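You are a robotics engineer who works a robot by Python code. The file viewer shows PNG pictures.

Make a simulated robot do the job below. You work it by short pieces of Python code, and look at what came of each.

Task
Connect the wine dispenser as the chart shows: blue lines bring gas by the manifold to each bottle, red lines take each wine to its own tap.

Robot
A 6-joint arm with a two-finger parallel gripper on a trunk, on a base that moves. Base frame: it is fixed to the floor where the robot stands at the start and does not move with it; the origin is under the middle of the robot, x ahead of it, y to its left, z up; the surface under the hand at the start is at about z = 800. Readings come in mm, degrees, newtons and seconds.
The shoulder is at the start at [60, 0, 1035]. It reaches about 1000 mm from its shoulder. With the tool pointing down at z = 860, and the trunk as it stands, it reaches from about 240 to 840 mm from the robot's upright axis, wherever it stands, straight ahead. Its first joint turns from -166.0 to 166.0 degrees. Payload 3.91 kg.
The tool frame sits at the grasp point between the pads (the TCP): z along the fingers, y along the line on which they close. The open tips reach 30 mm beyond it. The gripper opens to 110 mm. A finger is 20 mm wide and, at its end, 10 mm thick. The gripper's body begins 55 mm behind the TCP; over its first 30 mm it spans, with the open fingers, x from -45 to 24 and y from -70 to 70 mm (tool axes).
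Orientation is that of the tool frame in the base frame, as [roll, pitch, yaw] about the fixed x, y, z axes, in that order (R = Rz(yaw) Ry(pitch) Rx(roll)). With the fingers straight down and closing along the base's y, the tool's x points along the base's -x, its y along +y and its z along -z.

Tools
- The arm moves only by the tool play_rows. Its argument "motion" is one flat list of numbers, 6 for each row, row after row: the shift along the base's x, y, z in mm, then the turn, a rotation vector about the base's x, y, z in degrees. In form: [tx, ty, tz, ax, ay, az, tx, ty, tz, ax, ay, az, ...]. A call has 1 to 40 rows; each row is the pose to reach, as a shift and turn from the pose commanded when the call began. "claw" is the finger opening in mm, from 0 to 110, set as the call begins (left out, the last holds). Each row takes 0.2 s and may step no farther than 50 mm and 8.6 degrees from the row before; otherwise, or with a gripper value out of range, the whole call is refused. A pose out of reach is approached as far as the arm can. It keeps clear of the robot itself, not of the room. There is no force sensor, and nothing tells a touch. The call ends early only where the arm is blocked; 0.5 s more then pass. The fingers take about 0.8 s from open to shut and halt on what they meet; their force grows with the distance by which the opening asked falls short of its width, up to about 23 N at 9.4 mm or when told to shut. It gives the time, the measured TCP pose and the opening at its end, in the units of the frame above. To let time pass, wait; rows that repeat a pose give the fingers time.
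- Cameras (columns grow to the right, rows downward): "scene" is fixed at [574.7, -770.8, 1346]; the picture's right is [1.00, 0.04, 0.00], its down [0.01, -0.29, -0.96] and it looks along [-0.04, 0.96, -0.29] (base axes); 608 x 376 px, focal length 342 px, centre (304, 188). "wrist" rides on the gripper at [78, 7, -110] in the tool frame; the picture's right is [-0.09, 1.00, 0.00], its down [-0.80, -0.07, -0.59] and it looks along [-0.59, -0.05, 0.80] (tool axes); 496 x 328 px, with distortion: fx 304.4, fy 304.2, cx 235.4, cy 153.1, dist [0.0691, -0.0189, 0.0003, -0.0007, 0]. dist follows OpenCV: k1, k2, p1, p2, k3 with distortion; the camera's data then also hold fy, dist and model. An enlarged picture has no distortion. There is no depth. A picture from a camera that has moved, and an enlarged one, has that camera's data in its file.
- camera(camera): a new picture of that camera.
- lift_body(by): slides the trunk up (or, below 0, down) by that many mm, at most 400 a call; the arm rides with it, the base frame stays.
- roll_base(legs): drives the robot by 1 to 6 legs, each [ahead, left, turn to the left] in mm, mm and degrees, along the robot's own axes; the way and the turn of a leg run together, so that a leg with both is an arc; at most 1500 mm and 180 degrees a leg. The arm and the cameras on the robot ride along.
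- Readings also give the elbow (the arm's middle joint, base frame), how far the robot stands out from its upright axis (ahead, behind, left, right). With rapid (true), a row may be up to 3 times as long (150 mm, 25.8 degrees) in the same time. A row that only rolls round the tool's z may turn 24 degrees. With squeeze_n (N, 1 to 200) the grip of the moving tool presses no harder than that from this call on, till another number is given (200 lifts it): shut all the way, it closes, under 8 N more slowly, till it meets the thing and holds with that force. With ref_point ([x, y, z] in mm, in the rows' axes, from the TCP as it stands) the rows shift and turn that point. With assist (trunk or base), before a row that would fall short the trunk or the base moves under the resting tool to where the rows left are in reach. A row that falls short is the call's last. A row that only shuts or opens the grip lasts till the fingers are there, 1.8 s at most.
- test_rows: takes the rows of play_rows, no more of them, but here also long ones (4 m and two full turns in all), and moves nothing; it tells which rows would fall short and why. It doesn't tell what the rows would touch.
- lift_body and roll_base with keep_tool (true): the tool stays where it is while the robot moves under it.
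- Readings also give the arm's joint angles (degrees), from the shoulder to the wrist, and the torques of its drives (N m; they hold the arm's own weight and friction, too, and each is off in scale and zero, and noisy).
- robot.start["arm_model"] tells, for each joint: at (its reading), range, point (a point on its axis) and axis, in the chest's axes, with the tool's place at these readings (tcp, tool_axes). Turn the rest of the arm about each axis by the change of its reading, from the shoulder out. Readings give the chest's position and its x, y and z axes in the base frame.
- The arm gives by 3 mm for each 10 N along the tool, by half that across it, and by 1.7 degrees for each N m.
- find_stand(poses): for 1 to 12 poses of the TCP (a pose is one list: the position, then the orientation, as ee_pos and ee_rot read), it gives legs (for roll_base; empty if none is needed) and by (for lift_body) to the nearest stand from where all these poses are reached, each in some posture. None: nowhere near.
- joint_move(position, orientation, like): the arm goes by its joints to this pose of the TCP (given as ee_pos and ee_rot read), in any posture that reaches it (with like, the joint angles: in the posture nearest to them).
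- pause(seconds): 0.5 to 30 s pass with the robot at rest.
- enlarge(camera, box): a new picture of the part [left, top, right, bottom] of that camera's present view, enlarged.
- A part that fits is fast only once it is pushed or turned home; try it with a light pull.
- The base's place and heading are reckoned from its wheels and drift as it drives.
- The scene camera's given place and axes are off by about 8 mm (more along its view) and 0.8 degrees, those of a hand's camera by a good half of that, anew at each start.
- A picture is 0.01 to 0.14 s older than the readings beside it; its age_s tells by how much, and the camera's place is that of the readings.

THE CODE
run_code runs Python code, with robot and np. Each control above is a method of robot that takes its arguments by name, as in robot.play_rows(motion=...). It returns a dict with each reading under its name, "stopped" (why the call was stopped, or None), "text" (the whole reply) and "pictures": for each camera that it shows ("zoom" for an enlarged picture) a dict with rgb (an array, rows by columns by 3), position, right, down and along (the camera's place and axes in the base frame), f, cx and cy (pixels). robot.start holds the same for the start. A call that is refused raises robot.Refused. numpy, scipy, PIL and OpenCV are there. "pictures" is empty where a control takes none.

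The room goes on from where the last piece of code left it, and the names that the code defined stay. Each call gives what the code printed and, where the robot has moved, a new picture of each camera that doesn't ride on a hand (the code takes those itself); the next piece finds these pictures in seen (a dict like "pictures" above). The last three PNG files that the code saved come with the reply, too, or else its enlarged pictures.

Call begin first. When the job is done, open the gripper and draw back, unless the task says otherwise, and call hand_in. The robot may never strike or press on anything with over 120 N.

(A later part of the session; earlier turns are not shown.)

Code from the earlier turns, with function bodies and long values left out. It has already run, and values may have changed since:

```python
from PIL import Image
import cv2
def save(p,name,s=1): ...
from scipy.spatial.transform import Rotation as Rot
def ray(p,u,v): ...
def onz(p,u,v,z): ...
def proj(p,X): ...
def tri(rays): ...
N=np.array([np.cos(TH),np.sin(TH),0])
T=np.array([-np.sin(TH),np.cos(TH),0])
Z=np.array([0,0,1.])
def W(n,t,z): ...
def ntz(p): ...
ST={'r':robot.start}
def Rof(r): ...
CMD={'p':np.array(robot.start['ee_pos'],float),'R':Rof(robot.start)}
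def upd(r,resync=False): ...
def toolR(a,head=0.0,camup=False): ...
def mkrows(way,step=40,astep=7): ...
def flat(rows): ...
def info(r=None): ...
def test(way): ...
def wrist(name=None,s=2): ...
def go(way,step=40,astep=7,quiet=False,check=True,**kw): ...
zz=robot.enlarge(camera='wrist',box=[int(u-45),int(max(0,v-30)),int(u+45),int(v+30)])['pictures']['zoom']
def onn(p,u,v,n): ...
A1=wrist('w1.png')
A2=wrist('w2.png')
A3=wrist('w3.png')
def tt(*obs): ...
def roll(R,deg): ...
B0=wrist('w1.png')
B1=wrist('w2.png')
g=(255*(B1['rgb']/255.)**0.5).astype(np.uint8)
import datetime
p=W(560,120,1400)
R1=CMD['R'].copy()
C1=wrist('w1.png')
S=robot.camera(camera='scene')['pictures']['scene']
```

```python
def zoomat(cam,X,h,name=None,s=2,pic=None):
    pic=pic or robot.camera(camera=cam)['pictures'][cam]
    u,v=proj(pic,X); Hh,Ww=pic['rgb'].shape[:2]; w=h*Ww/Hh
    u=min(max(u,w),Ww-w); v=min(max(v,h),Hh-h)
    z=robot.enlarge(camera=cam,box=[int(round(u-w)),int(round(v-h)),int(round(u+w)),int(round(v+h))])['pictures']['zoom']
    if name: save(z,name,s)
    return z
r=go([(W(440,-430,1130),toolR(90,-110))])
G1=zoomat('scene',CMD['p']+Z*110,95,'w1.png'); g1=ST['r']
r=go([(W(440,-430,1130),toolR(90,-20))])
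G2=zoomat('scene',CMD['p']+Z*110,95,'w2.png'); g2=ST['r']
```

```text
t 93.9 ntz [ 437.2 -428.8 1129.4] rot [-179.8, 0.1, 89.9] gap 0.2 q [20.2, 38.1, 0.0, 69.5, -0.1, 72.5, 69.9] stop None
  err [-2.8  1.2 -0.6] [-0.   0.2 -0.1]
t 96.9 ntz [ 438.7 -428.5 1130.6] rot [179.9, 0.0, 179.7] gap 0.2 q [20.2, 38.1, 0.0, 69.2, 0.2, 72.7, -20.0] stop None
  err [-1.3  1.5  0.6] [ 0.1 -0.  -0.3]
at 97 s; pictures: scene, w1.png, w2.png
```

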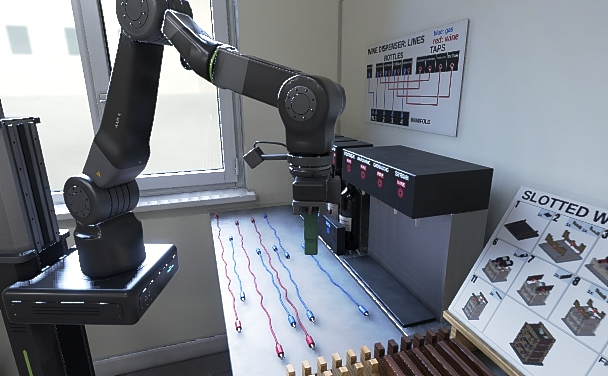

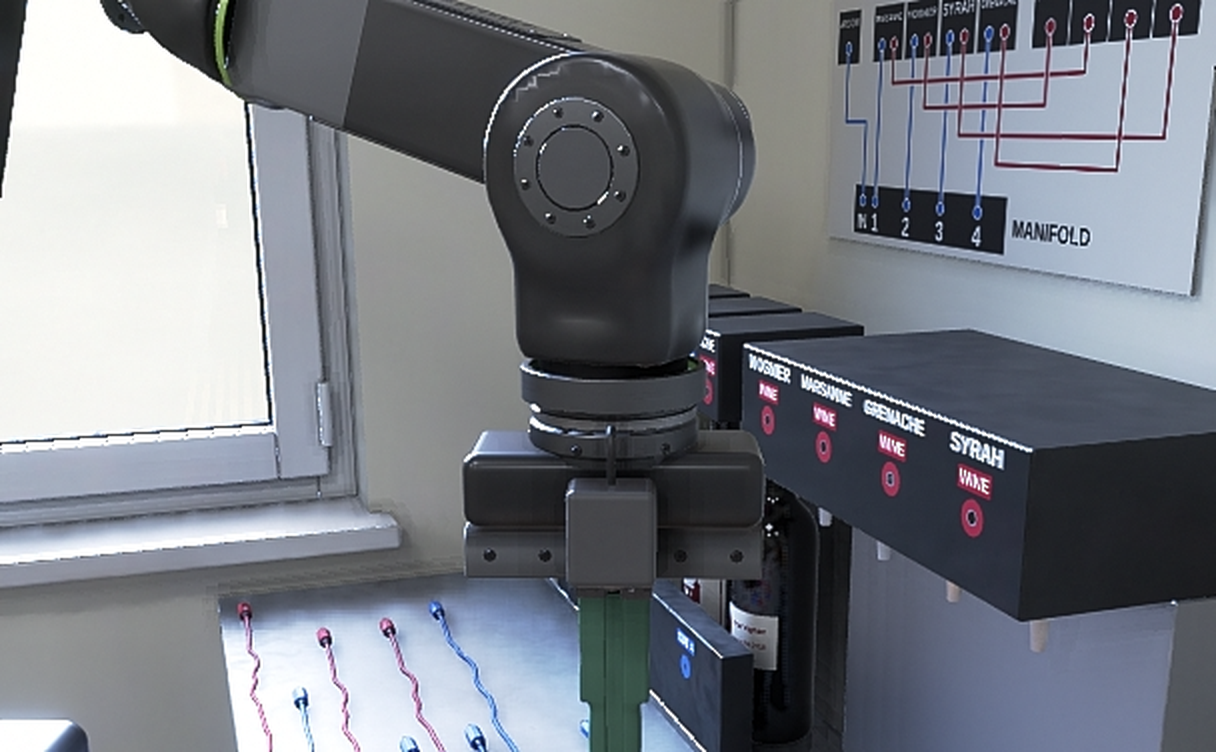

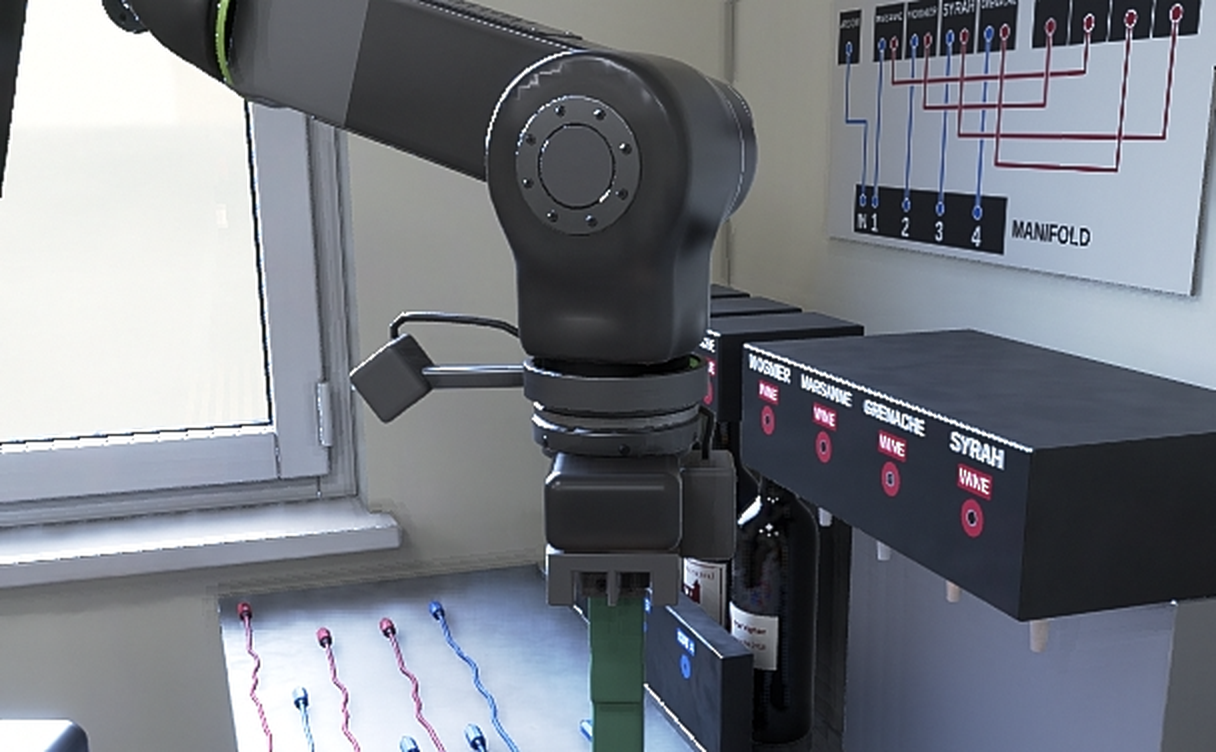

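```python
def totool(r,X): return Rof(r).T@(X-np.array(r['ee_pos']))
def ontool(p,r,u,v,ax,val):
    o,d=ray(p,u/2,v/2); o=totool(r,o); d=Rof(r).T@d
    return o+d*(val-o[ax])/d[ax]
print('front')
for nm,u,v,val in [('body L',463,480,-22),('body R',764,480,-22),('rail L',466,570,-24),('rail R',761,570,-24),('flange L',521,380,0),('flange R',706,380,0),('box L',566,540,-45),('box R',657,540,-45),('fing L',580,650,-10),('fing R',650,650,-10),('tipL',590,730,-10),('tipR',641,730,-10),('step',585,700,-10)]:
    print(nm,ontool(G1,g1,u,v,0,val))
print('side')
for nm,u,v,val in [('cam out',351,376,-6),('cam low',386,422,-6),('cam top',408,334,-6),('body',545,500,-55),('body',682,500,-55),('box',735,500,-16),('j5 L',486,165,-20),('j5 R',757,150,20),('j5 top',610,52,0),('neck L',519,300,0),('neck R',710,300,0)]:
    print(nm,ontool(G2,g2,u,v,1,val))
```

```text
front
body L [-22.  -51.5 -74.4]
body R [-22.   62.9 -76.2]
rail L [-24.  -50.9 -38.7]
rail R [-24.   63.  -40.8]
flange L [   0.   -30.9 -109. ]
flange R [   0.    40.9 -109.9]
box L [-45.  -10.8 -58.6]
box R [-45.   22.6 -59.2]
fing L [-10.   -7.3  -0.2]
fing R [-10.   21.   -0.8]
tipL [-10.   -3.1  35.3]
tipR [-10.   17.9  34.8]
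step [-10.   -5.2  21.8]
side
cam out [  97.4   -6.  -110. ]
cam low [ 84.5  -6.  -91.9]
cam top [  74.5   -6.  -126.6]
body [ 18.6 -55.  -75.7]
body [-30.3 -55.  -76.4]
box [-51.7 -16.  -64.9]
j5 L [  41.4  -20.  -190.4]
j5 R [ -58.1   20.  -194.1]
j5 top [  -2.3    0.  -229.3]
neck L [  32.2    0.  -139. ]
neck R [ -40.8    0.  -139.5]
at 97 s; pictures: none, as the robot has not moved
```

```python
r=go([(W(450,-400,1100),toolR(100,-90))],claw=110); D1=wrist('w1.png')
r=go([(W(560,-480,1080),toolR(100,-90))]); D2=wrist('w2.png')
z=robot.enlarge(camera='scene',box=[0,200,260,376])['pictures']['zoom']; save(z,'w3.png',2); D3=z
```

```text
t 99.5 ntz [ 451.5 -399.3 1101.7] rot [-180.0, -9.9, 110.0] gap 109.8 q [19.9, 41.3, 0.0, 68.1, 7.8, 77.0, 47.9] stop None
  err [1.5 0.7 1.7] [-0.1  0.  -0. ]
t 100.8 ntz [ 560.5 -479.5 1081.5] rot [-179.9, -10.0, 110.0] gap 109.8 q [19.2, 60.3, 0.0, 35.3, 7.7, 90.7, 50.5] stop None
  err [0.5 0.5 1.5] [-0.   0.1  0. ]
at 101 s; pictures: scene, w1.png, w2.png, w3.png
```

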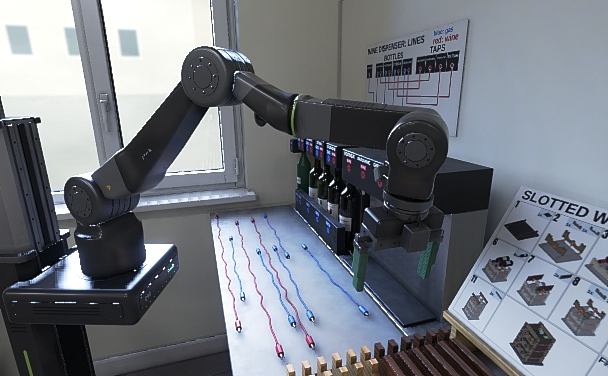

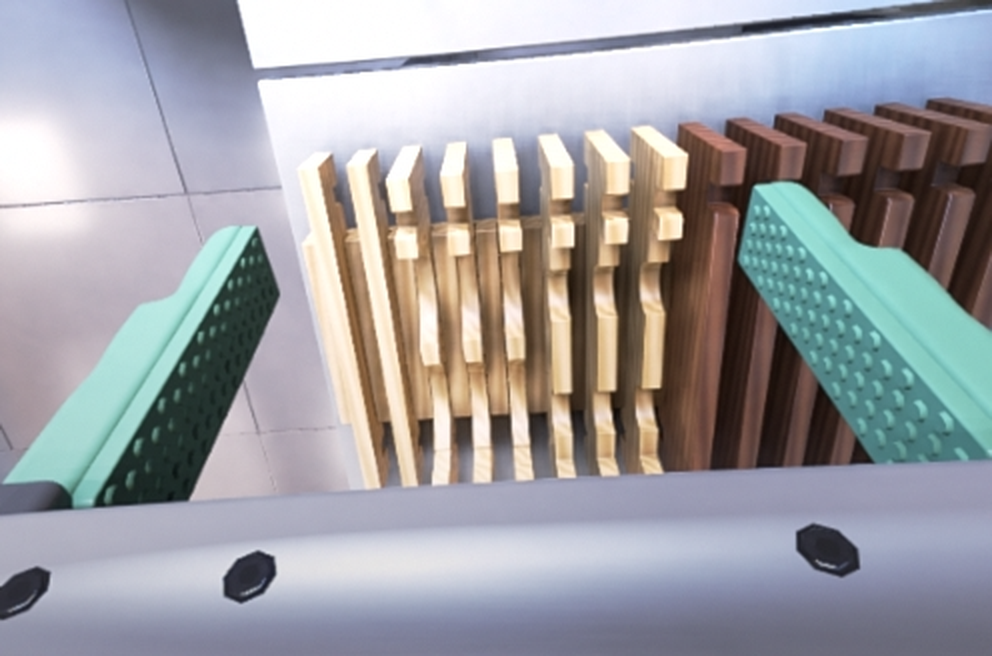

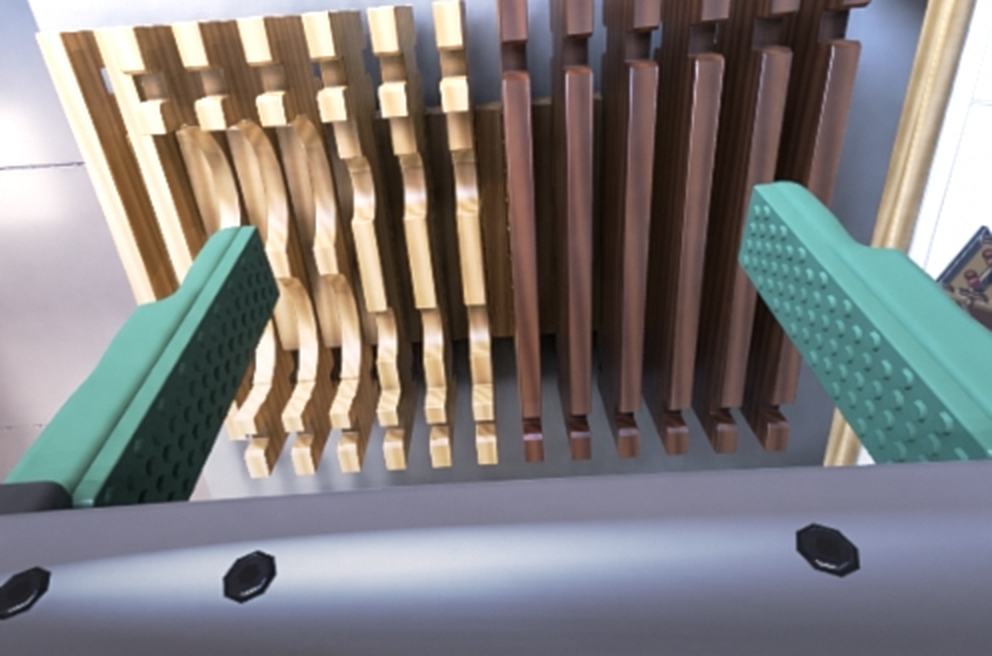

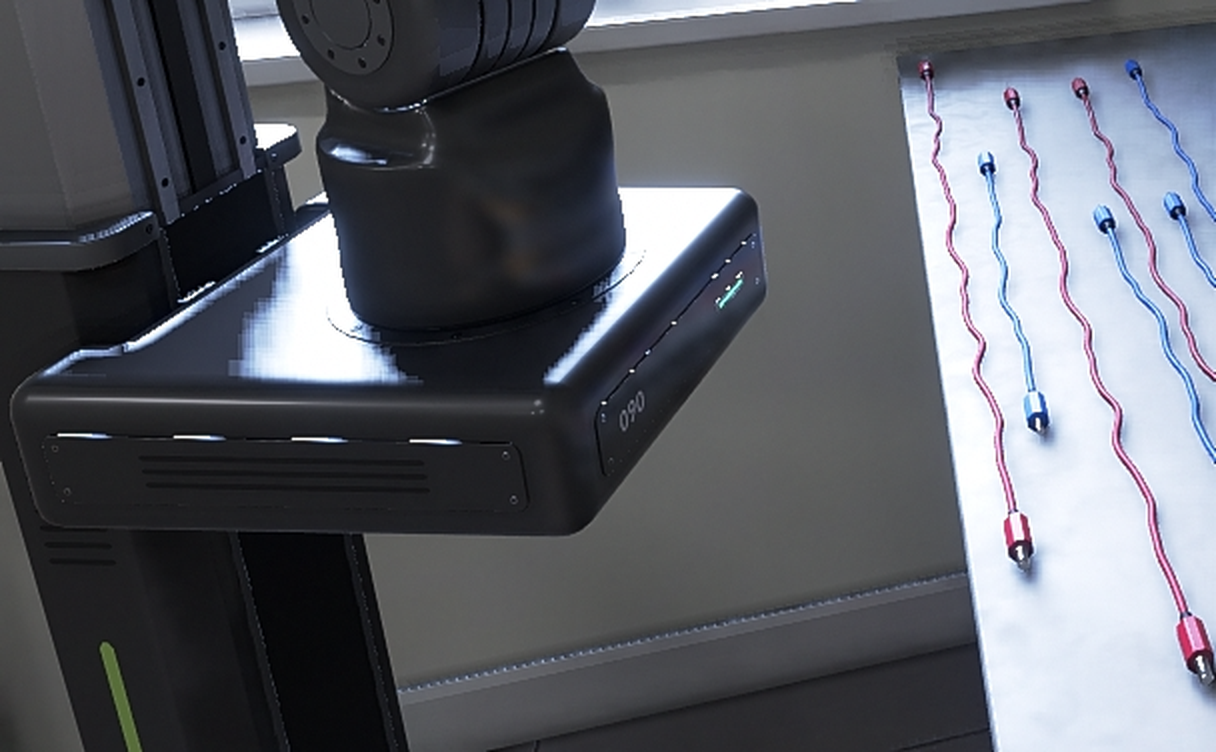

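```python
r=go([(W(400,-500,1080),toolR(90,-60)),(W(260,-500,1000),toolR(80,0))])
r=go([(W(240,-500,900),toolR(70,0))]); E1=wrist('w1.png')
r=go([(W(330,-500,1020),toolR(100,0))]); E2=wrist('w2.png')
```

```text
t 104.0 ntz [ 259.7 -497.3  998.5] rot [179.8, 9.9, -160.2] gap 109.8 q [43.3, 42.7, 0.0, 85.1, 11.9, 48.3, -70.9] stop None
  err [-0.3  2.7 -1.5] [ 0.2  0.1 -0.2]
t 105.1 ntz [ 240.9 -498.2  897.6] rot [179.5, 20.0, -160.2] gap 109.8 q [49.9, 53.5, 0.0, 85.7, 31.3, 38.4, -94.3] stop None
  err [ 0.9  1.8 -2.4] [ 0.5 -0.  -0. ]
t 106.5 ntz [ 333.5 -497.9 1019.8] rot [179.8, -10.0, -160.1] gap 109.8 q [30.4, 47.5, 0.0, 74.8, -8.4, 64.5, -46.1] stop None
  err [ 3.5  2.1 -0.2] [ 0.2 -0.  -0.1]
at 106 s; pictures: scene, w1.png, w2.png
```

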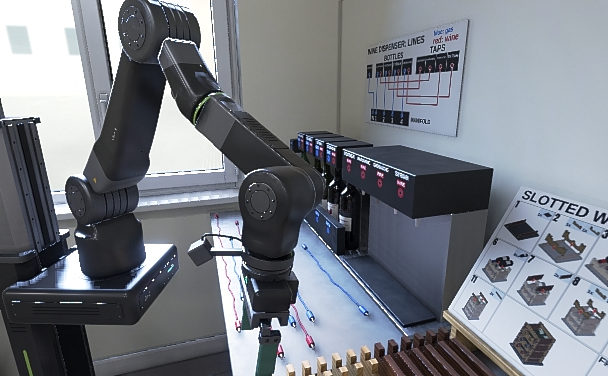

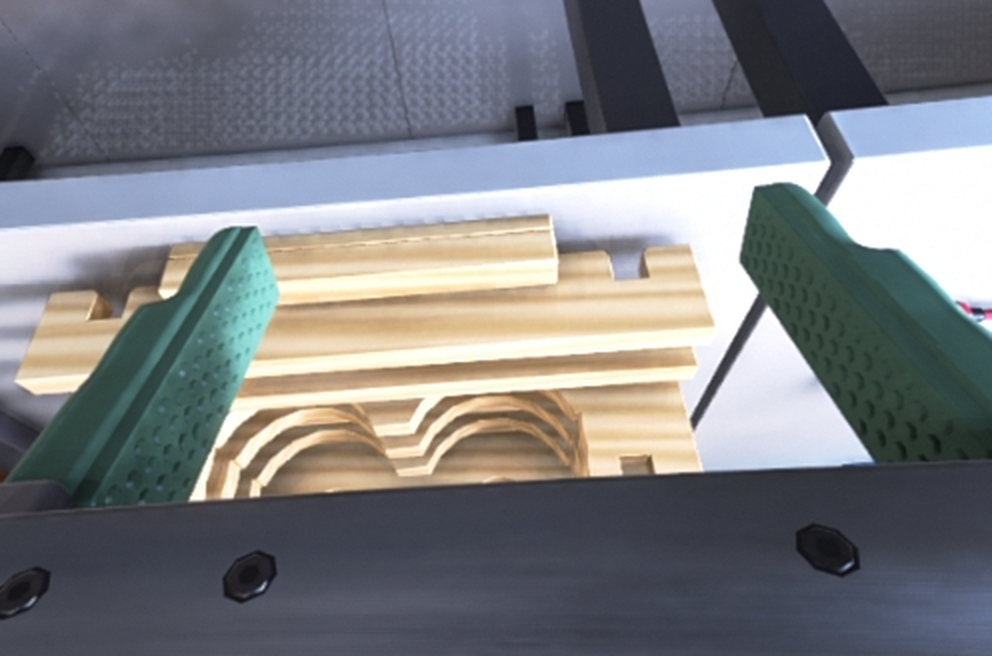

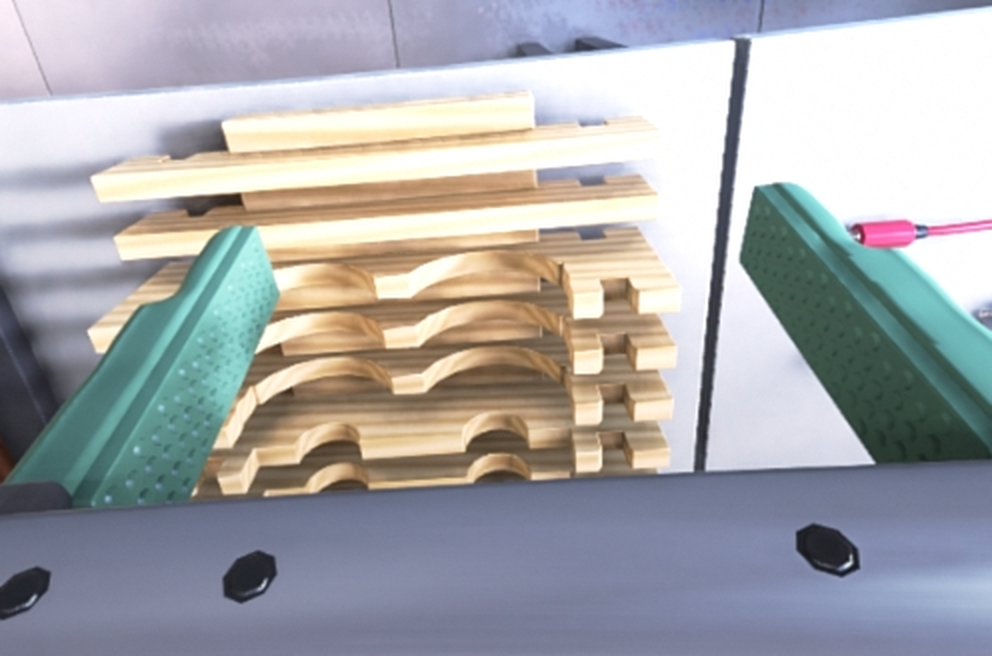

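```python
print('top front +t',tt((E1,714,326),(E2,655,141),(D1,315,168)))
print('top rear +t',tt((E1,709,342),(E2,655,162),(D1,332,165)))
print('top front -t',tt((E1,16,383),(E2,90,178),(C1,412,237)))
print('top rear -t',tt((E1,30,394),(E2,100,203),(C1,425,237)))
print('bottom +t',tt((E1,690,245),(E2,643,117),(D1,298,168)))
print('slat2 top front +t',tt((E1,696,366),(E2,655,194),(D1,362,165)))
print('holder',tt((E1,557,258),(E2,533,103)),tt((E1,557,282),(E2,534,128)))
for nm,u,v in [('bot',690,245),('notch a',645,249),('notch a top',649,277),('notch b top',613,280),('notch b',608,252),('top',714,326),('far bot',51,293),('far notch',96,291),('far n top',85,320),('top',16,383)]: print(nm,ntz(onn(E1,u/2,v/2,346)))
print('table edge',tt((E1,829,160),(E2,734,39),(D1,257,82)))
```

```text
top front +t (array([ 344.6, -416.7,  851.5]), array([ 6.9,  4.3, 10.7]))
top rear +t (array([ 355. , -416. ,  852.1]), array([ 6.6,  4.8, 10.5]))
top front -t (array([ 339.1, -683.6,  853. ]), array([2.4, 4.1, 3.3]))
top rear -t (array([ 351.2, -685.5,  851.6]), array([3.4, 4.3, 3.3]))
bottom +t (array([ 331.2, -420.2,  826.2]), array([ 7.1,  6.3, 10. ]))
slat2 top front +t (array([ 372.2, -416.7,  853.2]), array([ 5.7,  7.1, 11.6]))
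holder (array([ 322.3, -468.6,  827.2]), array([0.2, 0.2])) (array([ 333.6, -468.7,  830.8]), array([0.1, 0.1]))
bot [ 346.  -408.3  808. ]
notch a [ 346.  -427.5  808.1]
notch a top [ 346.  -428.7  823.2]
notch b top [ 346.  -443.8  823.2]
notch b [ 346.  -443.4  808. ]
top [ 346.  -408.7  849.3]
far bot [ 346.  -692.7  806.3]
far notch [ 346.  -672.4  807.1]
far n top [ 346.  -672.5  822.5]
top [ 346.  -691.2  851.1]
table edge (array([ 307. , -371.1,  806.5]), array([5.1, 4.4, 9.3]))
at 106 s; pictures: none, as the robot has not moved
```

```python
SOCK0={'t4':(691,-274,1144),'t3':(691,-184,1144),'t2':(691,-94,1144),'t1':(691,-4,1144),
'w4':(691,114,1144),'g4':(691,158,1144),'w3':(691,229,1144),'g3':(691,273,1144),'w2':(691,344,1144),'g2':(691,388,1144),'w1':(691,459,1144),'g1':(691,503,1144),
'o4':(691,158,884),'o3':(691,273,884),'o2':(691,388,884),'o1':(691,503,884),'in':(691,551,884)}
SOCK={k:W(*v) for k,v in SOCK0.items()}
def free_px(u,v,gap=110):
    if not(14<u<482 and 12<v<215+(496-u)*0.04): return False
    if gap>100:
        if v>100 and u<150-(v-145)*0.3 and u>110-(v-100)*1.0: return False
        if v>80 and u>360+(v-130)*0.4 and u<420+(v-90)*1.3: return False
    return True
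def find_ring(z,col,pred,rad):
    im=z['rgb'].astype(float); R_,G_,B_=im[...,0],im[...,1],im[...,2]
    sc=(R_-G_) if col=='r' else (B_-R_)
    sc=cv2.GaussianBlur(sc,(0,0),1.0)
    hi=np.percentile(sc,98); lo=np.median(sc)
    m=(sc>(hi+lo)/2).astype(np.uint8)
    cs,_=cv2.findContours(m,cv2.RETR_EXTERNAL,cv2.CHAIN_APPROX_NONE)
    best=None
    for c in cs:
        if len(c)<30: continue
        e=cv2.fitEllipse(c); (cx,cy),(a,b),an=e
        pts=c[:,0,:]-[cx,cy]; th=np.radians(an)
        x=pts@[np.cos(th),np.sin(th)]/(a/2); y=pts@[-np.sin(th),np.cos(th)]/(b/2)
        res=np.std(np.hypot(x,y))
        if res>0.03 or not(0.7<max(a,b)/2/rad<1.4): continue
        d=np.hypot(cx-pred[0],cy-pred[1])
        if best is None or d<best[0]: best=(d,cx,cy,a,b,res)
    return best
def see_socket(pic,k,X=None,h=26):
    X=SOCK[k] if X is None else X
    z=zoomat('wrist',X,h,pic=pic)
    pr=proj(z,X); dist=(X-z['position'])@z['along']; rad=11*z['f']/dist
    b=find_ring(z,'r' if k[0] in 'tw' else 'b',pr,rad)
    if b is None or b[0]>1.6*rad: return None,z
    return b,z
OBS=[]
def collect():
    pic=wrist(); got=[]
    for k,X in SOCK.items():
        if (X-pic['position'])@pic['along']<50: continue
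        u,v=proj(pic,X)
        if not free_px(u,v): continue
        b,z=see_socket(pic,k)
        if b is None: continue
        Rc=np.c_[z['right'],z['down'],z['along']]
        OBS.append(dict(k=k,view=ST['r']['clock'],o=z['position'].copy(),Rc=Rc,x=(b[1]-z['cx'])/z['f'],y=(b[2]-z['cy'])/z['f'],dia=max(b[3],b[4])/z['f'])); got.append(k)
    print(got)
r=go([(W(330,-480,1150),toolR(80,0)),(W(520,-150,1170),toolR(58,0))]); collect()
pic=wrist('w1.png'); b,z=see_socket(pic,'t3'); print(b,{k:v for k,v in z.items() if k!='rgb'},pic['along']); save(z,'w2.png')
```

```text
t 109.8 ntz [ 522.  -145.7 1170.8] rot [179.8, 31.8, -160.2] gap 109.8 q [-10.2, 16.0, 0.0, 98.5, 9.6, 34.5, -16.3] stop None
  err [2.  4.3 0.8] [ 0.2  0.2 -0.1]
['t3', 't2']
(np.float64(12.050647428936212), 236.97073364257812, 165.92857360839844, 126.89842224121094, 134.0814971923828, np.float64(0.004713171171986559)) {'position': array([ 421.8,    4. , 1222.2]), 'right': array([-0.3,  1. ,  0.1]), 'down': array([0.4, 0.1, 0.9]), 'along': array([ 0.9,  0.3, -0.4]), 'f': 1902.4, 'cx': 409.0, 'cy': -80.4, 'age_s': 0.042} [ 0.9  0.3 -0.4]
at 110 s; pictures: scene, w1.png, w2.png
```

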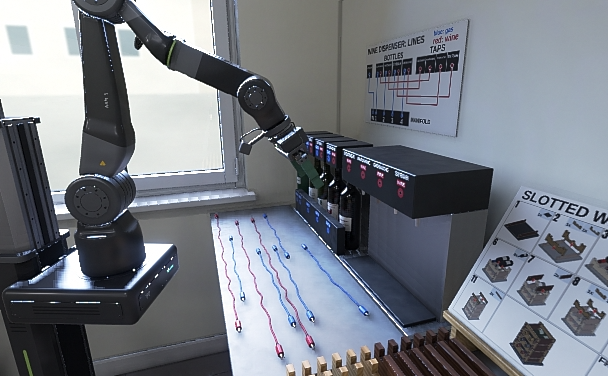

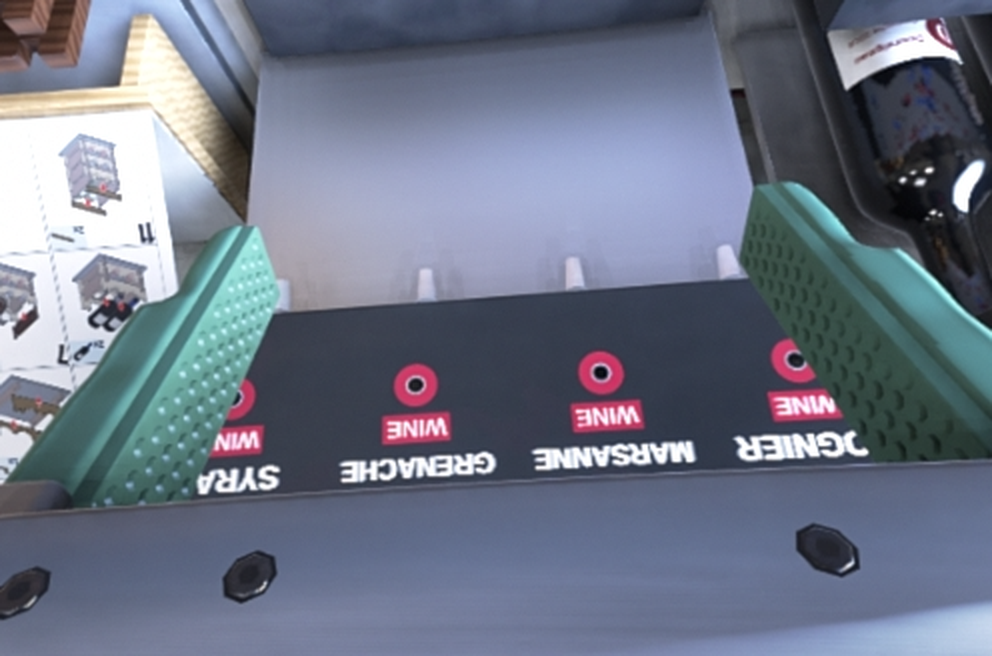

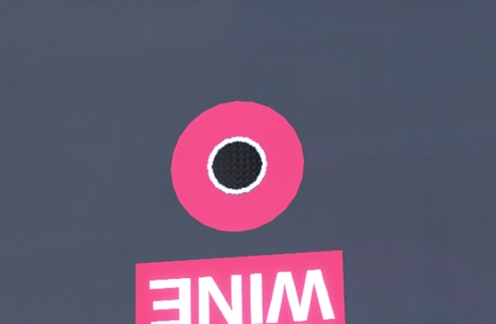

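```python
pic=wrist(); r=ST['r']
CAMP=np.array([78,7,-110.]); CAMR=Rof(r).T@np.c_[pic['right'],pic['down'],pic['along']]
print(totool(r,pic['position']),CAMR.round(3).tolist())
def aim(target,dist,dip,head,rl=0):
    h=np.radians(head); a=np.radians(dip)
    al=(N*np.cos(h)+T*np.sin(h))*np.cos(a)-Z*np.sin(a)
    R=toolR(dip+36.4,head); R=Rot.from_rotvec(al*np.radians(rl)).as_matrix()@R
    c=target-al*dist
    return (c-R@CAMP,R)
tg=W(691,60,1150)
views=[(tg,300,20,0,0),(tg,260,25,30,0),(tg,260,25,-30,0),(tg,260,45,0,0),(tg,280,20,0,45),(tg,280,20,0,-45),(tg,280,20,0,-90),(tg,280,30,0,-20),(tg,280,20,0,40),(tg,280,20,0,90),(tg,280,5,10,20),(W(691,250,1150),300,20,0,0),(W(691,300,1150),260,25,25,0),(W(691,250,1130),260,25,-25,0),(W(691,250,1050),330,45,0,0),(W(691,250,900),280,45,0,0),(W(691,400,900),280,45,25,0),(W(691,200,900),280,50,-25,0)]
for v in views:
    p,R=aim(*v)
    try:
        go((p,R),quiet=True); print(ntz(p),end=' '); collect()
    except RuntimeError as e: print(ntz(p),'skip',str(e)[:100])
info()
```

```text
[  78.6    5.2 -109.2] [[-0.086, -0.801, -0.593], [0.996, -0.071, -0.049], [-0.003, -0.595, 0.804]]
[ 534.9   53.  1204.1] ['t1', 'w4', 'g4', 'g3']
[ 595.3   -3.3 1200.6] ['t2', 't1', 'w4', 'g4', 'o2', 'o1', 'in']
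[ 588.3  111.2 1200.6] ['t1', 'w4']
[ 600.7   53.  1236.7] ['t1', 'w4', 'o4']
[ 552.3   56.8 1193.3] ['t1', 'w4', 'g4']
[ 555.7   53.3 1202.6] ['t2', 't1', 'w4', 'g4', 'o4']
[ 557.    57.5 1206.2] ['t1', 'w4']
[ 565.3   52.6 1222.6] ['t2', 't1', 'w4', 'g4', 'o3']
[ 552.4   56.2 1193.6] ['t1', 'w4', 'g4', 'w3']
[ 552.2   62.5 1193.1] ['w4', 'g4', 'o4']
[ 549.2   29.2 1157.9] ['t1', 'w4', 'g4', 'w3', 'g3']
[ 534.9  243.  1204.1] ['g4', 'w3', 'g3', 'w2', 'w1']
[ 590.2  245.3 1200.6] ['g4', 'w3', 'g3', 'w2', 'g2']
[ 584.3  292.  1180.6] ['g4', 'w3', 'g3']
[ 551.2  243.  1186.2] ['o4', 'o3', 'o2', 'o1', 'in']
[ 586.6  243.  1000.9] ['o4', 'o3']
[ 599.3  349.5 1000.9] ['o2', 'o1']
[ 601.7  233.9 1009.6] ['o4', 'o3', 'o2']
t 147.5 ntz [ 600.1  235.2 1010.7] rot [179.9, 3.7, 174.9] gap 109.8 q [-52.4, 50.1, 0.0, 69.8, -3.5, 57.8, 59.2] stop None
at 147 s; pictures: scene, 281_zoom.png, 282_zoom.png, 283_zoom.png
```

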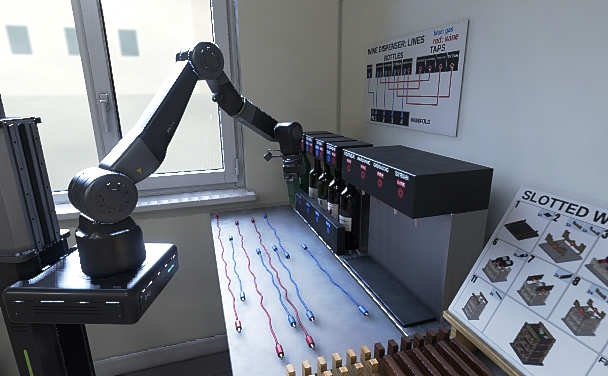

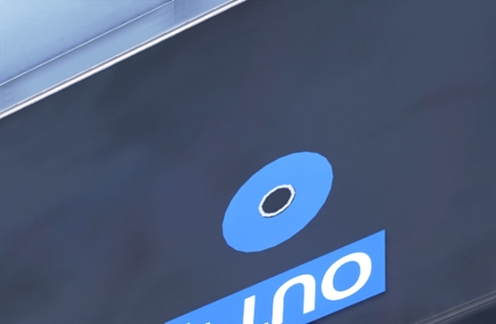

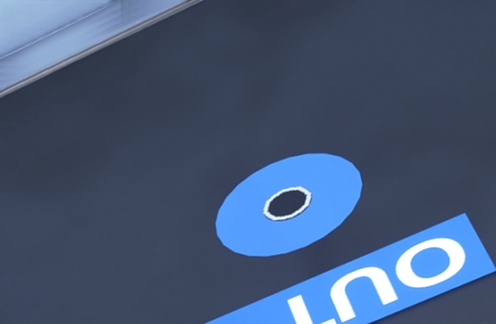

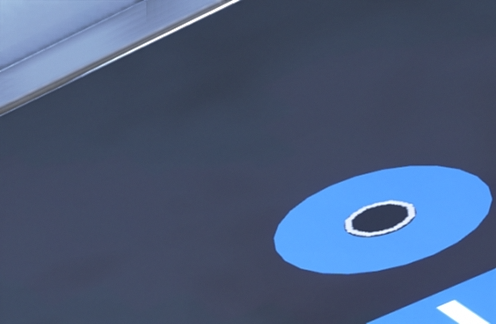

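```python
from scipy.optimize import least_squares
def BA(OBS,fixhe=None,verbose=True):
    ks=sorted({o['k'] for o in OBS if sum(q['k']==o['k'] for q in OBS)>=2}); ob=[o for o in OBS if o['k'] in ks]
    def res(x):
        he=x[:6] if fixhe is None else fixhe
        dR=Rot.from_rotvec(np.radians(he[3:6])).as_matrix(); out=[]
        for o in ob:
            X=x[6+3*ks.index(o['k']):][:3]; Rc=o['Rc']@dR; c=Rc.T@(X-o['o']-o['Rc']@he[:3])
            out+=[c[0]-o['x']*c[2],c[1]-o['y']*c[2]]
        return np.r_[out,x[:3]*0.02,x[3:6]*0.2]
    x0=np.r_[np.zeros(6),np.concatenate([SOCK[k] for k in ks])]
    s=least_squares(res,x0,loss='soft_l1',f_scale=0.7)
    rr=res(s.x)[:-6].reshape(-1,2)
    if verbose:
        print('he',s.x[:6].round(2).tolist(),'rms',rr.std(0).round(2).tolist())
        for v in sorted({o['view'] for o in ob}): print(v,[(o['k'],*rr[i].round(1).tolist()) for i,o in enumerate(ob) if o['view']==v])
    return s.x[:6],{k:s.x[6+3*i:9+3*i] for i,k in enumerate(ks)}
he,SS=BA(OBS)
for k,X in SS.items(): print(k,ntz(X), np.round(np.mean([o['dia']*((X-o['o'])@o['Rc'][:,2]) for o in OBS if o['k']==k]),1))
```

```text
he [-7.76, -3.95, 14.53, 0.21, 0.08, 0.13] rms [0.51, 0.54]
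109.8 [('t2', 0.4, -0.6)]
112.1 [('t1', -0.4, 0.1), ('w4', -0.5, -0.1), ('g4', -0.5, -0.2), ('g3', -0.6, -0.2)]
113.7 [('t2', -0.3, 0.3), ('t1', -0.0, 0.6), ('w4', 0.2, 0.9), ('g4', 0.9, 0.7), ('o2', 0.1, 0.0), ('o1', -0.1, 0.1), ('in', -0.1, 0.5)]
116.0 [('t1', -0.1, -0.3), ('w4', -0.0, -0.4)]
117.8 [('t1', 0.8, -1.1), ('w4', 1.0, -0.9), ('o4', 0.4, -0.4)]
119.9 [('t1', -0.6, 0.5), ('w4', -0.5, 0.5), ('g4', -0.5, 0.5)]
122.8 [('t2', 0.6, -0.5), ('t1', 0.6, -0.5), ('w4', 0.6, -0.6), ('g4', 0.8, -0.7), ('o4', -0.3, -0.5)]
124.7 [('t1', -0.6, 0.1), ('w4', -0.5, -0.2)]
127.5 [('t2', -0.5, 0.9), ('t1', -0.5, 1.0), ('w4', -0.4, 1.1), ('g4', -0.2, 0.8), ('o3', -0.0, 0.9)]
129.9 [('t1', 1.2, -0.6), ('w4', 0.7, -0.1), ('g4', 0.5, 0.0), ('w3', 0.2, 0.3)]
132.1 [('w4', -0.0, -0.3), ('g4', -0.2, -0.3), ('o4', -0.8, 0.2)]
134.6 [('t1', -0.4, -0.1), ('w4', -0.4, -0.2), ('g4', -0.1, -0.1), ('w3', 0.0, -0.1), ('g3', 0.3, -0.0)]
136.6 [('g4', 0.4, 0.1), ('w3', 0.3, 0.1), ('g3', 0.4, 0.2), ('w2', 0.2, 0.3)]
137.8 [('g4', -0.3, -0.7), ('w3', -0.2, -0.7), ('g3', -0.0, -0.4), ('w2', -0.1, -0.3)]
139.9 [('g4', 0.3, 0.3), ('w3', 0.1, 0.2), ('g3', 0.0, 0.3)]
142.0 [('o4', 0.9, 0.7), ('o3', 0.8, -0.4), ('o2', 0.7, -0.6), ('o1', 0.3, -0.8), ('in', -0.1, -0.6)]
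144.2 [('o4', 0.1, -0.1), ('o3', -0.0, -0.7)]
145.5 [('o2', 0.2, 0.5), ('o1', -0.6, 0.2)]
147.5 [('o4', -0.2, 1.4), ('o3', -0.8, 0.7), ('o2', -1.4, 0.4)]
g3 [ 698.7  264.4 1136. ] 22.6
g4 [ 698.8  149.4 1135.3] 23.0
in [700.6 543.7 874.3] 23.4
o1 [700.5 496.1 873.7] 23.0
o2 [700.1 380.8 873.5] 23.8
o3 [698.5 265.2 875.4] 22.5
o4 [699.8 149.7 874.1] 22.2
t1 [ 699.   -12.9 1134.8] 22.3
t2 [ 697.5 -102.5 1135.2] 23.7
w2 [ 699.   335.1 1136.1] 22.3
w3 [ 698.8  220.4 1135.5] 22.6
w4 [ 699.9  105.6 1134.9] 22.4
at 147 s; pictures: none, as the robot has not moved
```

```python
def fix(p,he_=None):
    h=he if he_ is None else he_
    if p.get('fixed'): return p
    q=dict(p); Rc=np.c_[p['right'],p['down'],p['along']]
    q['position']=p['position']+Rc@h[:3]; R2=Rc@Rot.from_rotvec(np.radians(h[3:6])).as_matrix()
    q['right'],q['down'],q['along']=R2.T; q['fixed']=True
    return q
r=go((W(560,150,1080),toolR(100,0)))
offs=[]
pic=wrist()
zl=robot.enlarge(camera='wrist',box=[85,100,175,160])['pictures']['zoom']; zr=robot.enlarge(camera='wrist',box=[345,80,435,140])['pictures']['zoom']
from PIL import ImageDraw
def mark(p,pts,name,s=2,cols=None):
    im=Image.fromarray(p['rgb']); im=im.resize((im.width*s,im.height*s),Image.LANCZOS); d=ImageDraw.Draw(im)
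    for i,(u,v) in enumerate(np.atleast_2d(pts)):
        u=(u+.5)*s;v=(v+.5)*s; c=(cols[i] if cols else 'red'); d.line([u-6,v,u+6,v],fill=c); d.line([u,v-6,u,v+6],fill=c)
    im.save(name)
def fromtool(r,x): return np.array(r['ee_pos'])+Rof(r)@np.array(x,float)
for z,y,nm in((zl,-55,'w1.png'),(zr,55,'w2.png')):
    P=[fromtool(r,[x,y,30]) for x in(-10,10)]
    mark(z,np.r_[proj(z,P),proj(fix(z),P)],nm,cols=['red','red','blue','blue'])
print(totool(r,pic['position']),totool(r,fix(pic)['position']))
```

```text
t 149.1 ntz [ 562.   151.5 1081.1] rot [179.7, -10.1, -160.3] gap 109.8 q [-44.2, 42.2, 0.0, 70.9, 4.6, 75.9, 23.0] stop None
  err [2.  1.5 1.1] [ 0.3  0.1 -0.4]
[  78.5    9.1 -108.6] [ 73.7   0.9 -94.5]
at 149 s; pictures: scene, w1.png, w2.png
```

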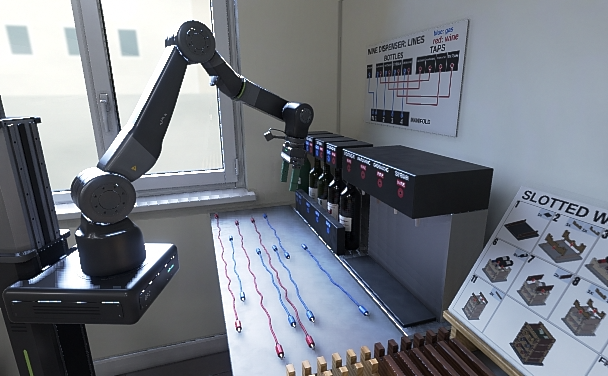

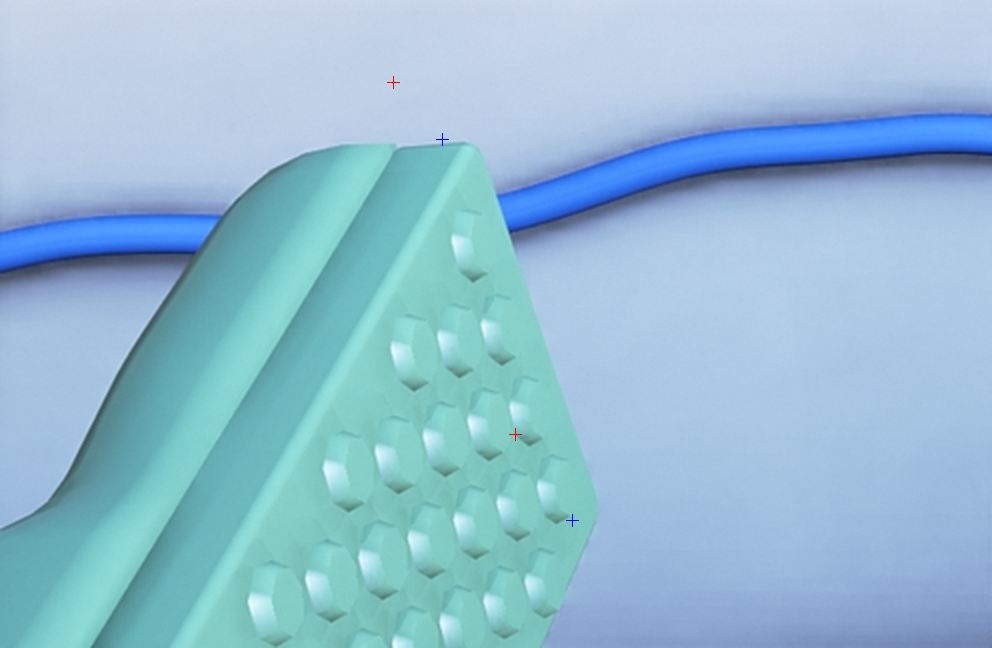

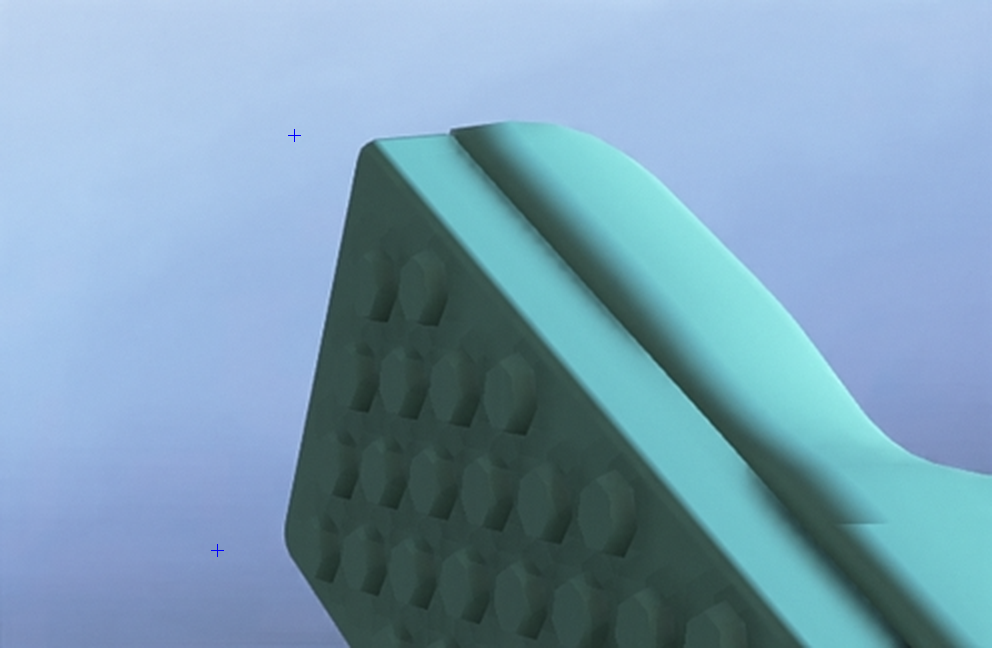

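```python
LOG=[]
def wraw():
    p=robot.camera(camera='wrist')['pictures']['wrist']
    LOG.append((CMD['p'].copy(),CMD['R'].copy(),np.array(ST['r']['ee_pos']),Rof(ST['r']),p['position'].copy(),np.c_[p['right'],p['down'],p['along']]))
    return p
rng=np.random.default_rng(0)
tg=W(699,150,1135)
for i in range(14):
    v=(tg+W(0,rng.uniform(-200,150),rng.uniform(-10,20)),rng.uniform(250,330),rng.uniform(15,45),rng.uniform(-25,25),rng.uniform(-30,30))
    p,R=aim(*v)
    try: go((p,R),quiet=True); wraw(); collect()
    except RuntimeError as e: print('skip',str(e)[:80])
A=np.array([l[3].T@(l[4]-l[2]) for l in LOG]); B=np.array([l[1].T@(l[4]-l[0]) for l in LOG])
print('ee',A.mean(0),A.std(0),'cmd',B.mean(0),B.std(0))
print(np.array([ntz(l[4]-l[0]-l[1]@A.mean(0)) for l in LOG]))
Ra=Rot.from_matrix([l[3].T@l[5] for l in LOG]); Rb=Rot.from_matrix([l[1].T@l[5] for l in LOG])
print((Ra*Ra.mean().inv()).as_rotvec(degrees=True).std(0).round(2).tolist(),(Rb*Ra.mean().inv()).as_rotvec(degrees=True).round(2).tolist())
he,SS=BA(OBS,verbose=False); print(he.round(2).tolist())
for k,X in SS.items(): print(k,ntz(X))
save(wraw(),'w1.png')
```

```text
['w4', 'g4', 'w3', 'w2', 'g2']
['t1', 'w4', 'g4', 'w3', 'g3', 'o4', 'o3']
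['g4', 'w3', 'g3', 'w2']
['t1', 'w4', 'w3']
['w4', 'g4', 'w3', 'g3', 'o4', 'o3', 'o2', 'o1', 'in']
['t1', 'w4', 'g4', 'w3', 'g3', 'o2']
['t2', 'w4', 'g4', 'w3']
['w4', 'g4', 'w3', 'o4']
['t3', 't2', 't1', 'w4', 'g4', 'o4', 'o3']
['t3', 't2', 't1', 'w4', 'g4', 'o4', 'o3']
['t1', 'w4', 'g4', 'w3']
['t1', 'w4', 'g4', 'w3']
['t1', 'w4', 'g4', 'w3', 'g3']
['g4', 'w3', 'g3', 'w2', 'w1', 'g1', 'o4']
ee [  77.9    6.8 -109.6] [0.9 0.7 0.8] cmd [  77.6    7.8 -109.9] [1.1 1.4 1.4]
[[-0.8  1.5  1.8]
 [-1.4  3.2 -0.4]
 [-0.5  2.3  1.8]
 [-0.9 -0.9  0.5]
 [-0.2  1.  -1.5]
 [-0.7 -1.6 -0.2]
 [-0.7  0.6  1.2]
 [ 1.6  1.8 -2.7]
 [-1.3  2.7 -0.2]
 [ 2.8  0.3 -0.9]
 [ 1.3  0.8  1.5]
 [-2.9 -0.9  0.6]
 [ 0.1  0.7  1.6]
 [-0.   0.6 -0.9]]
[0.06, 0.07, 0.08] [[0.12, -0.08, 0.24], [-0.18, 0.13, 0.38], [-0.43, 0.01, 0.28], [0.1, -0.04, 0.11], [0.37, -0.13, 0.12], [-0.12, 0.03, -0.12], [-0.28, 0.26, 0.08], [0.12, -0.09, -0.02], [-0.17, 0.01, 0.24], [-0.33, -0.03, 0.13], [-0.04, 0.02, -0.05], [-0.01, -0.11, -0.06], [0.1, 0.08, 0.11], [0.29, -0.03, 0.16]]
[-7.45, -4.73, 14.51, 0.13, -0.03, 0.1]
g2 [ 698.6  378.8 1136. ]
g3 [ 698.4  264.1 1135.6]
g4 [ 698.   149.3 1135.4]
in [701.6 543.8 873.1]
o1 [701.7 496.5 872.3]
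o2 [700.9 381.1 872.2]
o3 [698.9 265.  874.5]
o4 [698.6 149.5 875.1]
t1 [ 697.8  -12.7 1135. ]
t2 [ 697.3 -102.5 1134.6]
t3 [ 697.4 -192.7 1134.6]
w1 [ 694.   445.3 1138. ]
w2 [ 697.3  334.  1136.5]
w3 [ 698.4  220.1 1135.5]
w4 [ 698.2  105.3 1135.2]
at 173 s; pictures: scene, w1.png
```

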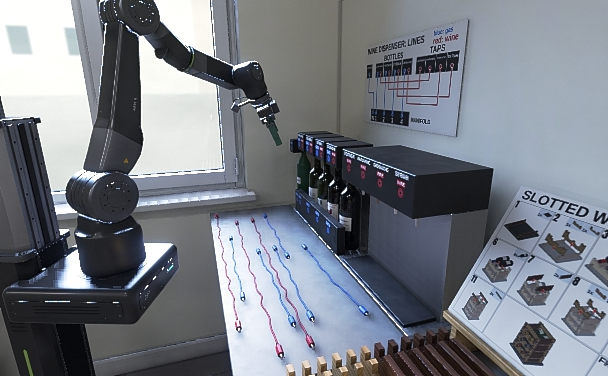

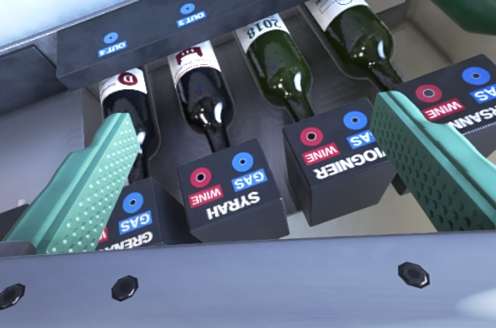

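```python
CAMP0=A.mean(0); CAMR0=Ra.mean().as_matrix()
def toolpose(p):
    R=np.c_[p['right'],p['down'],p['along']]@CAMR0.T
    return p['position']-R@CAMP0,R
def wrist(name=None,s=2):
    p=wraw(); q=fix(p); q['tp'],q['tR']=toolpose(p)
    if name: save(q,name,s)
    return q
def zoomat(cam,X,h,name=None,s=2,pic=None):
    pic=pic or (wrist() if cam=='wrist' else robot.camera(camera=cam)['pictures'][cam])
    u,v=proj(pic,X); Hh,Ww=pic['rgb'].shape[:2]; w=h*Ww/Hh
    u=min(max(u,w),Ww-w); v=min(max(v,h),Hh-h)
    z=robot.enlarge(camera=cam,box=[int(round(u-w)),int(round(v-h)),int(round(u+w)),int(round(v+h))])['pictures']['zoom']
    if cam=='wrist':
        raw=z; z=fix(z); z['raw']=raw; z['tp'],z['tR']=toolpose(raw)
    if name: save(z,name,s)
    return z
for nm in 'A1 A2 A3 B0 B1 C1 D1 D2 E1 E2 zz'.split(): globals()[nm]=fix(globals()[nm])
print('chart corner',tt((A1,360,130),(A2,652,234)),'IN',tt((A1,929,124),(A3,490,256)))
print('tower rear right',tt((A1,56,63),(A2,388,170)),'left',tt((A1,529,22),(A2,882,124),(A3,48,130)))
print('plug',tt((B0,131,186),(B1,119,278)), ntz(onz(B1,119/2,278/2,808)), ntz(onz(B0,131/2,186/2,808)))
print('panel top corner',tt((B0,620,161),(B1,655,396)), tt((B0,620,181),(B1,655,421)))
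print('head4 rear',tt((B0,592,181),(B1,630,446)),tt((B0,368,199),(B1,368,465)))
for u,v in [(0,248),(300,227),(600,198),(900,174),(0,313),(300,292),(585,270)]: print((u,v),ntz(onz(B1,u/2,v/2,800 if v<260 else 808)))
for u,v in [(300,266),(470,252),(530,255),(600,242),(720,231)]: print('line',ntz(onz(B1,u/2,v/2,803)))
for u,v in [(280,355),(560,335)]: print('panel foot',ntz(onz(B1,u/2,v/2,808)))
print('table back edge', ntz(onz(zz,530/2,472/2,800)),'base plate back',ntz(onz(zz,530/2,300/2,808)),'line',ntz(onz(zz,530/2,345/2,803)))
print('top front +t',tt((E1,714,326),(E2,655,141),(D1,315,168)))
print('top rear +t',tt((E1,709,342),(E2,655,162),(D1,332,165)))
print('top front -t',tt((E1,16,383),(E2,90,178),(C1,412,237)))
print('top rear -t',tt((E1,30,394),(E2,100,203),(C1,425,237)))
print('bottom +t',tt((E1,690,245),(E2,643,117)))
print('slat2 top front +t',tt((E1,696,366),(E2,655,194),(D1,362,165)))
print('holder',tt((E1,557,258),(E2,533,103)),tt((E1,557,282),(E2,534,128)))
print('table edge',tt((E1,829,160),(E2,734,39),(D1,257,82)))
```

```text
chart corner (array([ 973.5, -115.8, 1225.4]), array([0.7, 0.7])) IN (array([ 971.2,  362. , 1268.2]), array([0.7, 0.7]))
tower rear right (array([ 896.5, -331.2, 1182.6]), array([0.1, 0.1])) left (array([ 895.4,   36.2, 1183.6]), array([0.5, 0.7, 0.9]))
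plug (array([927.1, 483.6, 816.6]), array([0., 0.])) [927.8 489.1 808. ] [929.1 488.9 808. ]
panel top corner (array([ 839. ,   68.5, 1159.2]), array([0.5, 0.5])) (array([ 830.3,   69.6, 1161.4]), array([0.6, 0.6]))
head4 rear (array([ 827.5,   84. , 1184. ]), array([0., 0.])) (array([ 827.8,  170.6, 1187.7]), array([0.4, 0.4]))
(0, 248) [966.5 606.1 800. ]
(300, 227) [964.  313.5 800. ]
(600, 198) [966.9  22.8 800. ]
(900, 174) [ 962.9 -243.8  800. ]
(0, 313) [903.1 605.3 808. ]
(300, 292) [900.6 316.2 808. ]
(585, 270) [899.7  43.  808. ]
line [926.  315.8 803. ]
line [926.1 150.  803. ]
line [918.4  93.  803. ]
line [925.1  26.3 803. ]
line [925.7 -83.8 803. ]
panel foot [841.6 340.5 808. ]
panel foot [840.2  71.  808. ]
table back edge [960.9  49.7 800. ] base plate back [901.3  53.  808. ] line [919.6  52.1 803. ]
top front +t (array([ 342.5, -423.3,  843. ]), array([2.2, 2.1, 2.6]))
top rear +t (array([ 352.7, -422.7,  843.5]), array([2.2, 2.9, 2.7]))
top front -t (array([ 335. , -681.2,  848.7]), array([0.5, 1.3, 1.3]))
top rear -t (array([ 346.8, -683.2,  847.2]), array([1.5, 1.1, 1.4]))
bottom +t (array([ 335.6, -422.7,  810.1]), array([0.8, 0.8]))
slat2 top front +t (array([ 369.4, -423.4,  844.4]), array([2. , 4.5, 4.1]))
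holder (array([ 321.8, -477.3,  821.6]), array([0.5, 0.5])) (array([ 332.8, -477.4,  824.8]), array([0.3, 0.3]))
table edge (array([ 306.7, -378.4,  799.3]), array([0.7, 1.4, 0.8]))
at 173 s; pictures: none, as the robot has not moved
```

```python
r=go([(W(480,-100,1150),toolR(85,-30))]); r=go([(W(400,-300,1050),toolR(85,-20))])
print(r['text'])
for hd in (150,110):
    pass
r=go([(W(400,-300,1050),toolR(85,60))]); r=go([(W(300,-330,950),toolR(80,115))]); F1=wrist('w1.png')
r=go([(W(120,-420,930),toolR(75,95))]); F2=wrist('w2.png')
```

```text
t 176.6 ntz [ 481.4 -100.6 1150.3] rot [179.8, 4.9, 170.1] gap 109.8 q [-19.1, 19.8, 0.0, 94.1, -2.5, 61.7, 30.1] stop None
  err [ 1.4 -0.6  0.3] [ 0.2 -0.   0.1]
t 178.3 ntz [ 400.6 -297.6 1052. ] rot [179.8, 4.9, 179.9] gap 109.8 q [10.9, 29.6, 0.0, 98.7, 1.5, 46.8, -11.8] stop None
  err [0.6 2.4 2. ] [ 0.2  0.  -0.1]
clock: 178.3
ee_pos: [478.2, -142.6, 1052.0]
ee_rot: [179.8, 4.9, 179.9]
finger_gap: 109.8
joint angles: [10.9, 29.6, 0.0, 98.7, 1.5, 46.8, -11.8]
joint torques: [-1.96, -16.64, 1.03, -6.98, -0.93, -0.1, 0.06]
elbow: [228.6, -34.0, 1520.3]
joints allow a turn about the tool's z of: [180.0, -160.0]
trunk travel left (down, up): [-538.0, 2.0]
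robot x, y, heading: [0.7, 2.1, -0.2]
stands out: [526.0, 280.0, 280.0, 280.0]
chest position: [1.3, -0.3, 1122.8]
chest axes: [[1.0, 0.0, -0.0008], [0.0, 1.0, 0.0002], [0.0008, -0.0002, 1.0]]
t 181.1 ntz [ 400.2 -298.5 1051.5] rot [-180.0, 4.9, -100.2] gap 109.8 q [12.8, 31.6, 0.0, 94.8, 6.0, 53.9, -96.3] stop None
  err [0.2 1.5 1.5] [-0.1  0.1 -0.2]
t 183.3 ntz [ 300.3 -330.8  948.2] rot [179.9, 10.1, -45.1] gap 109.8 q [24.1, 42.4, 0.0, 101.0, 4.9, 46.1, -162.7] stop None
  err [ 0.3 -0.8 -1.8] [ 0.   0.1 -0.1]
t 185.1 ntz [ 119.4 -421.3  927.5] rot [-180.0, 15.2, -65.2] gap 109.8 q [53.3, 47.6, 0.0, 96.2, 3.9, 51.1, -171.1] stop None
  err [-0.6 -1.3 -2.5] [ 0.2  0.  -0.2]
at 185 s; pictures: scene, w1.png, w2.png
```

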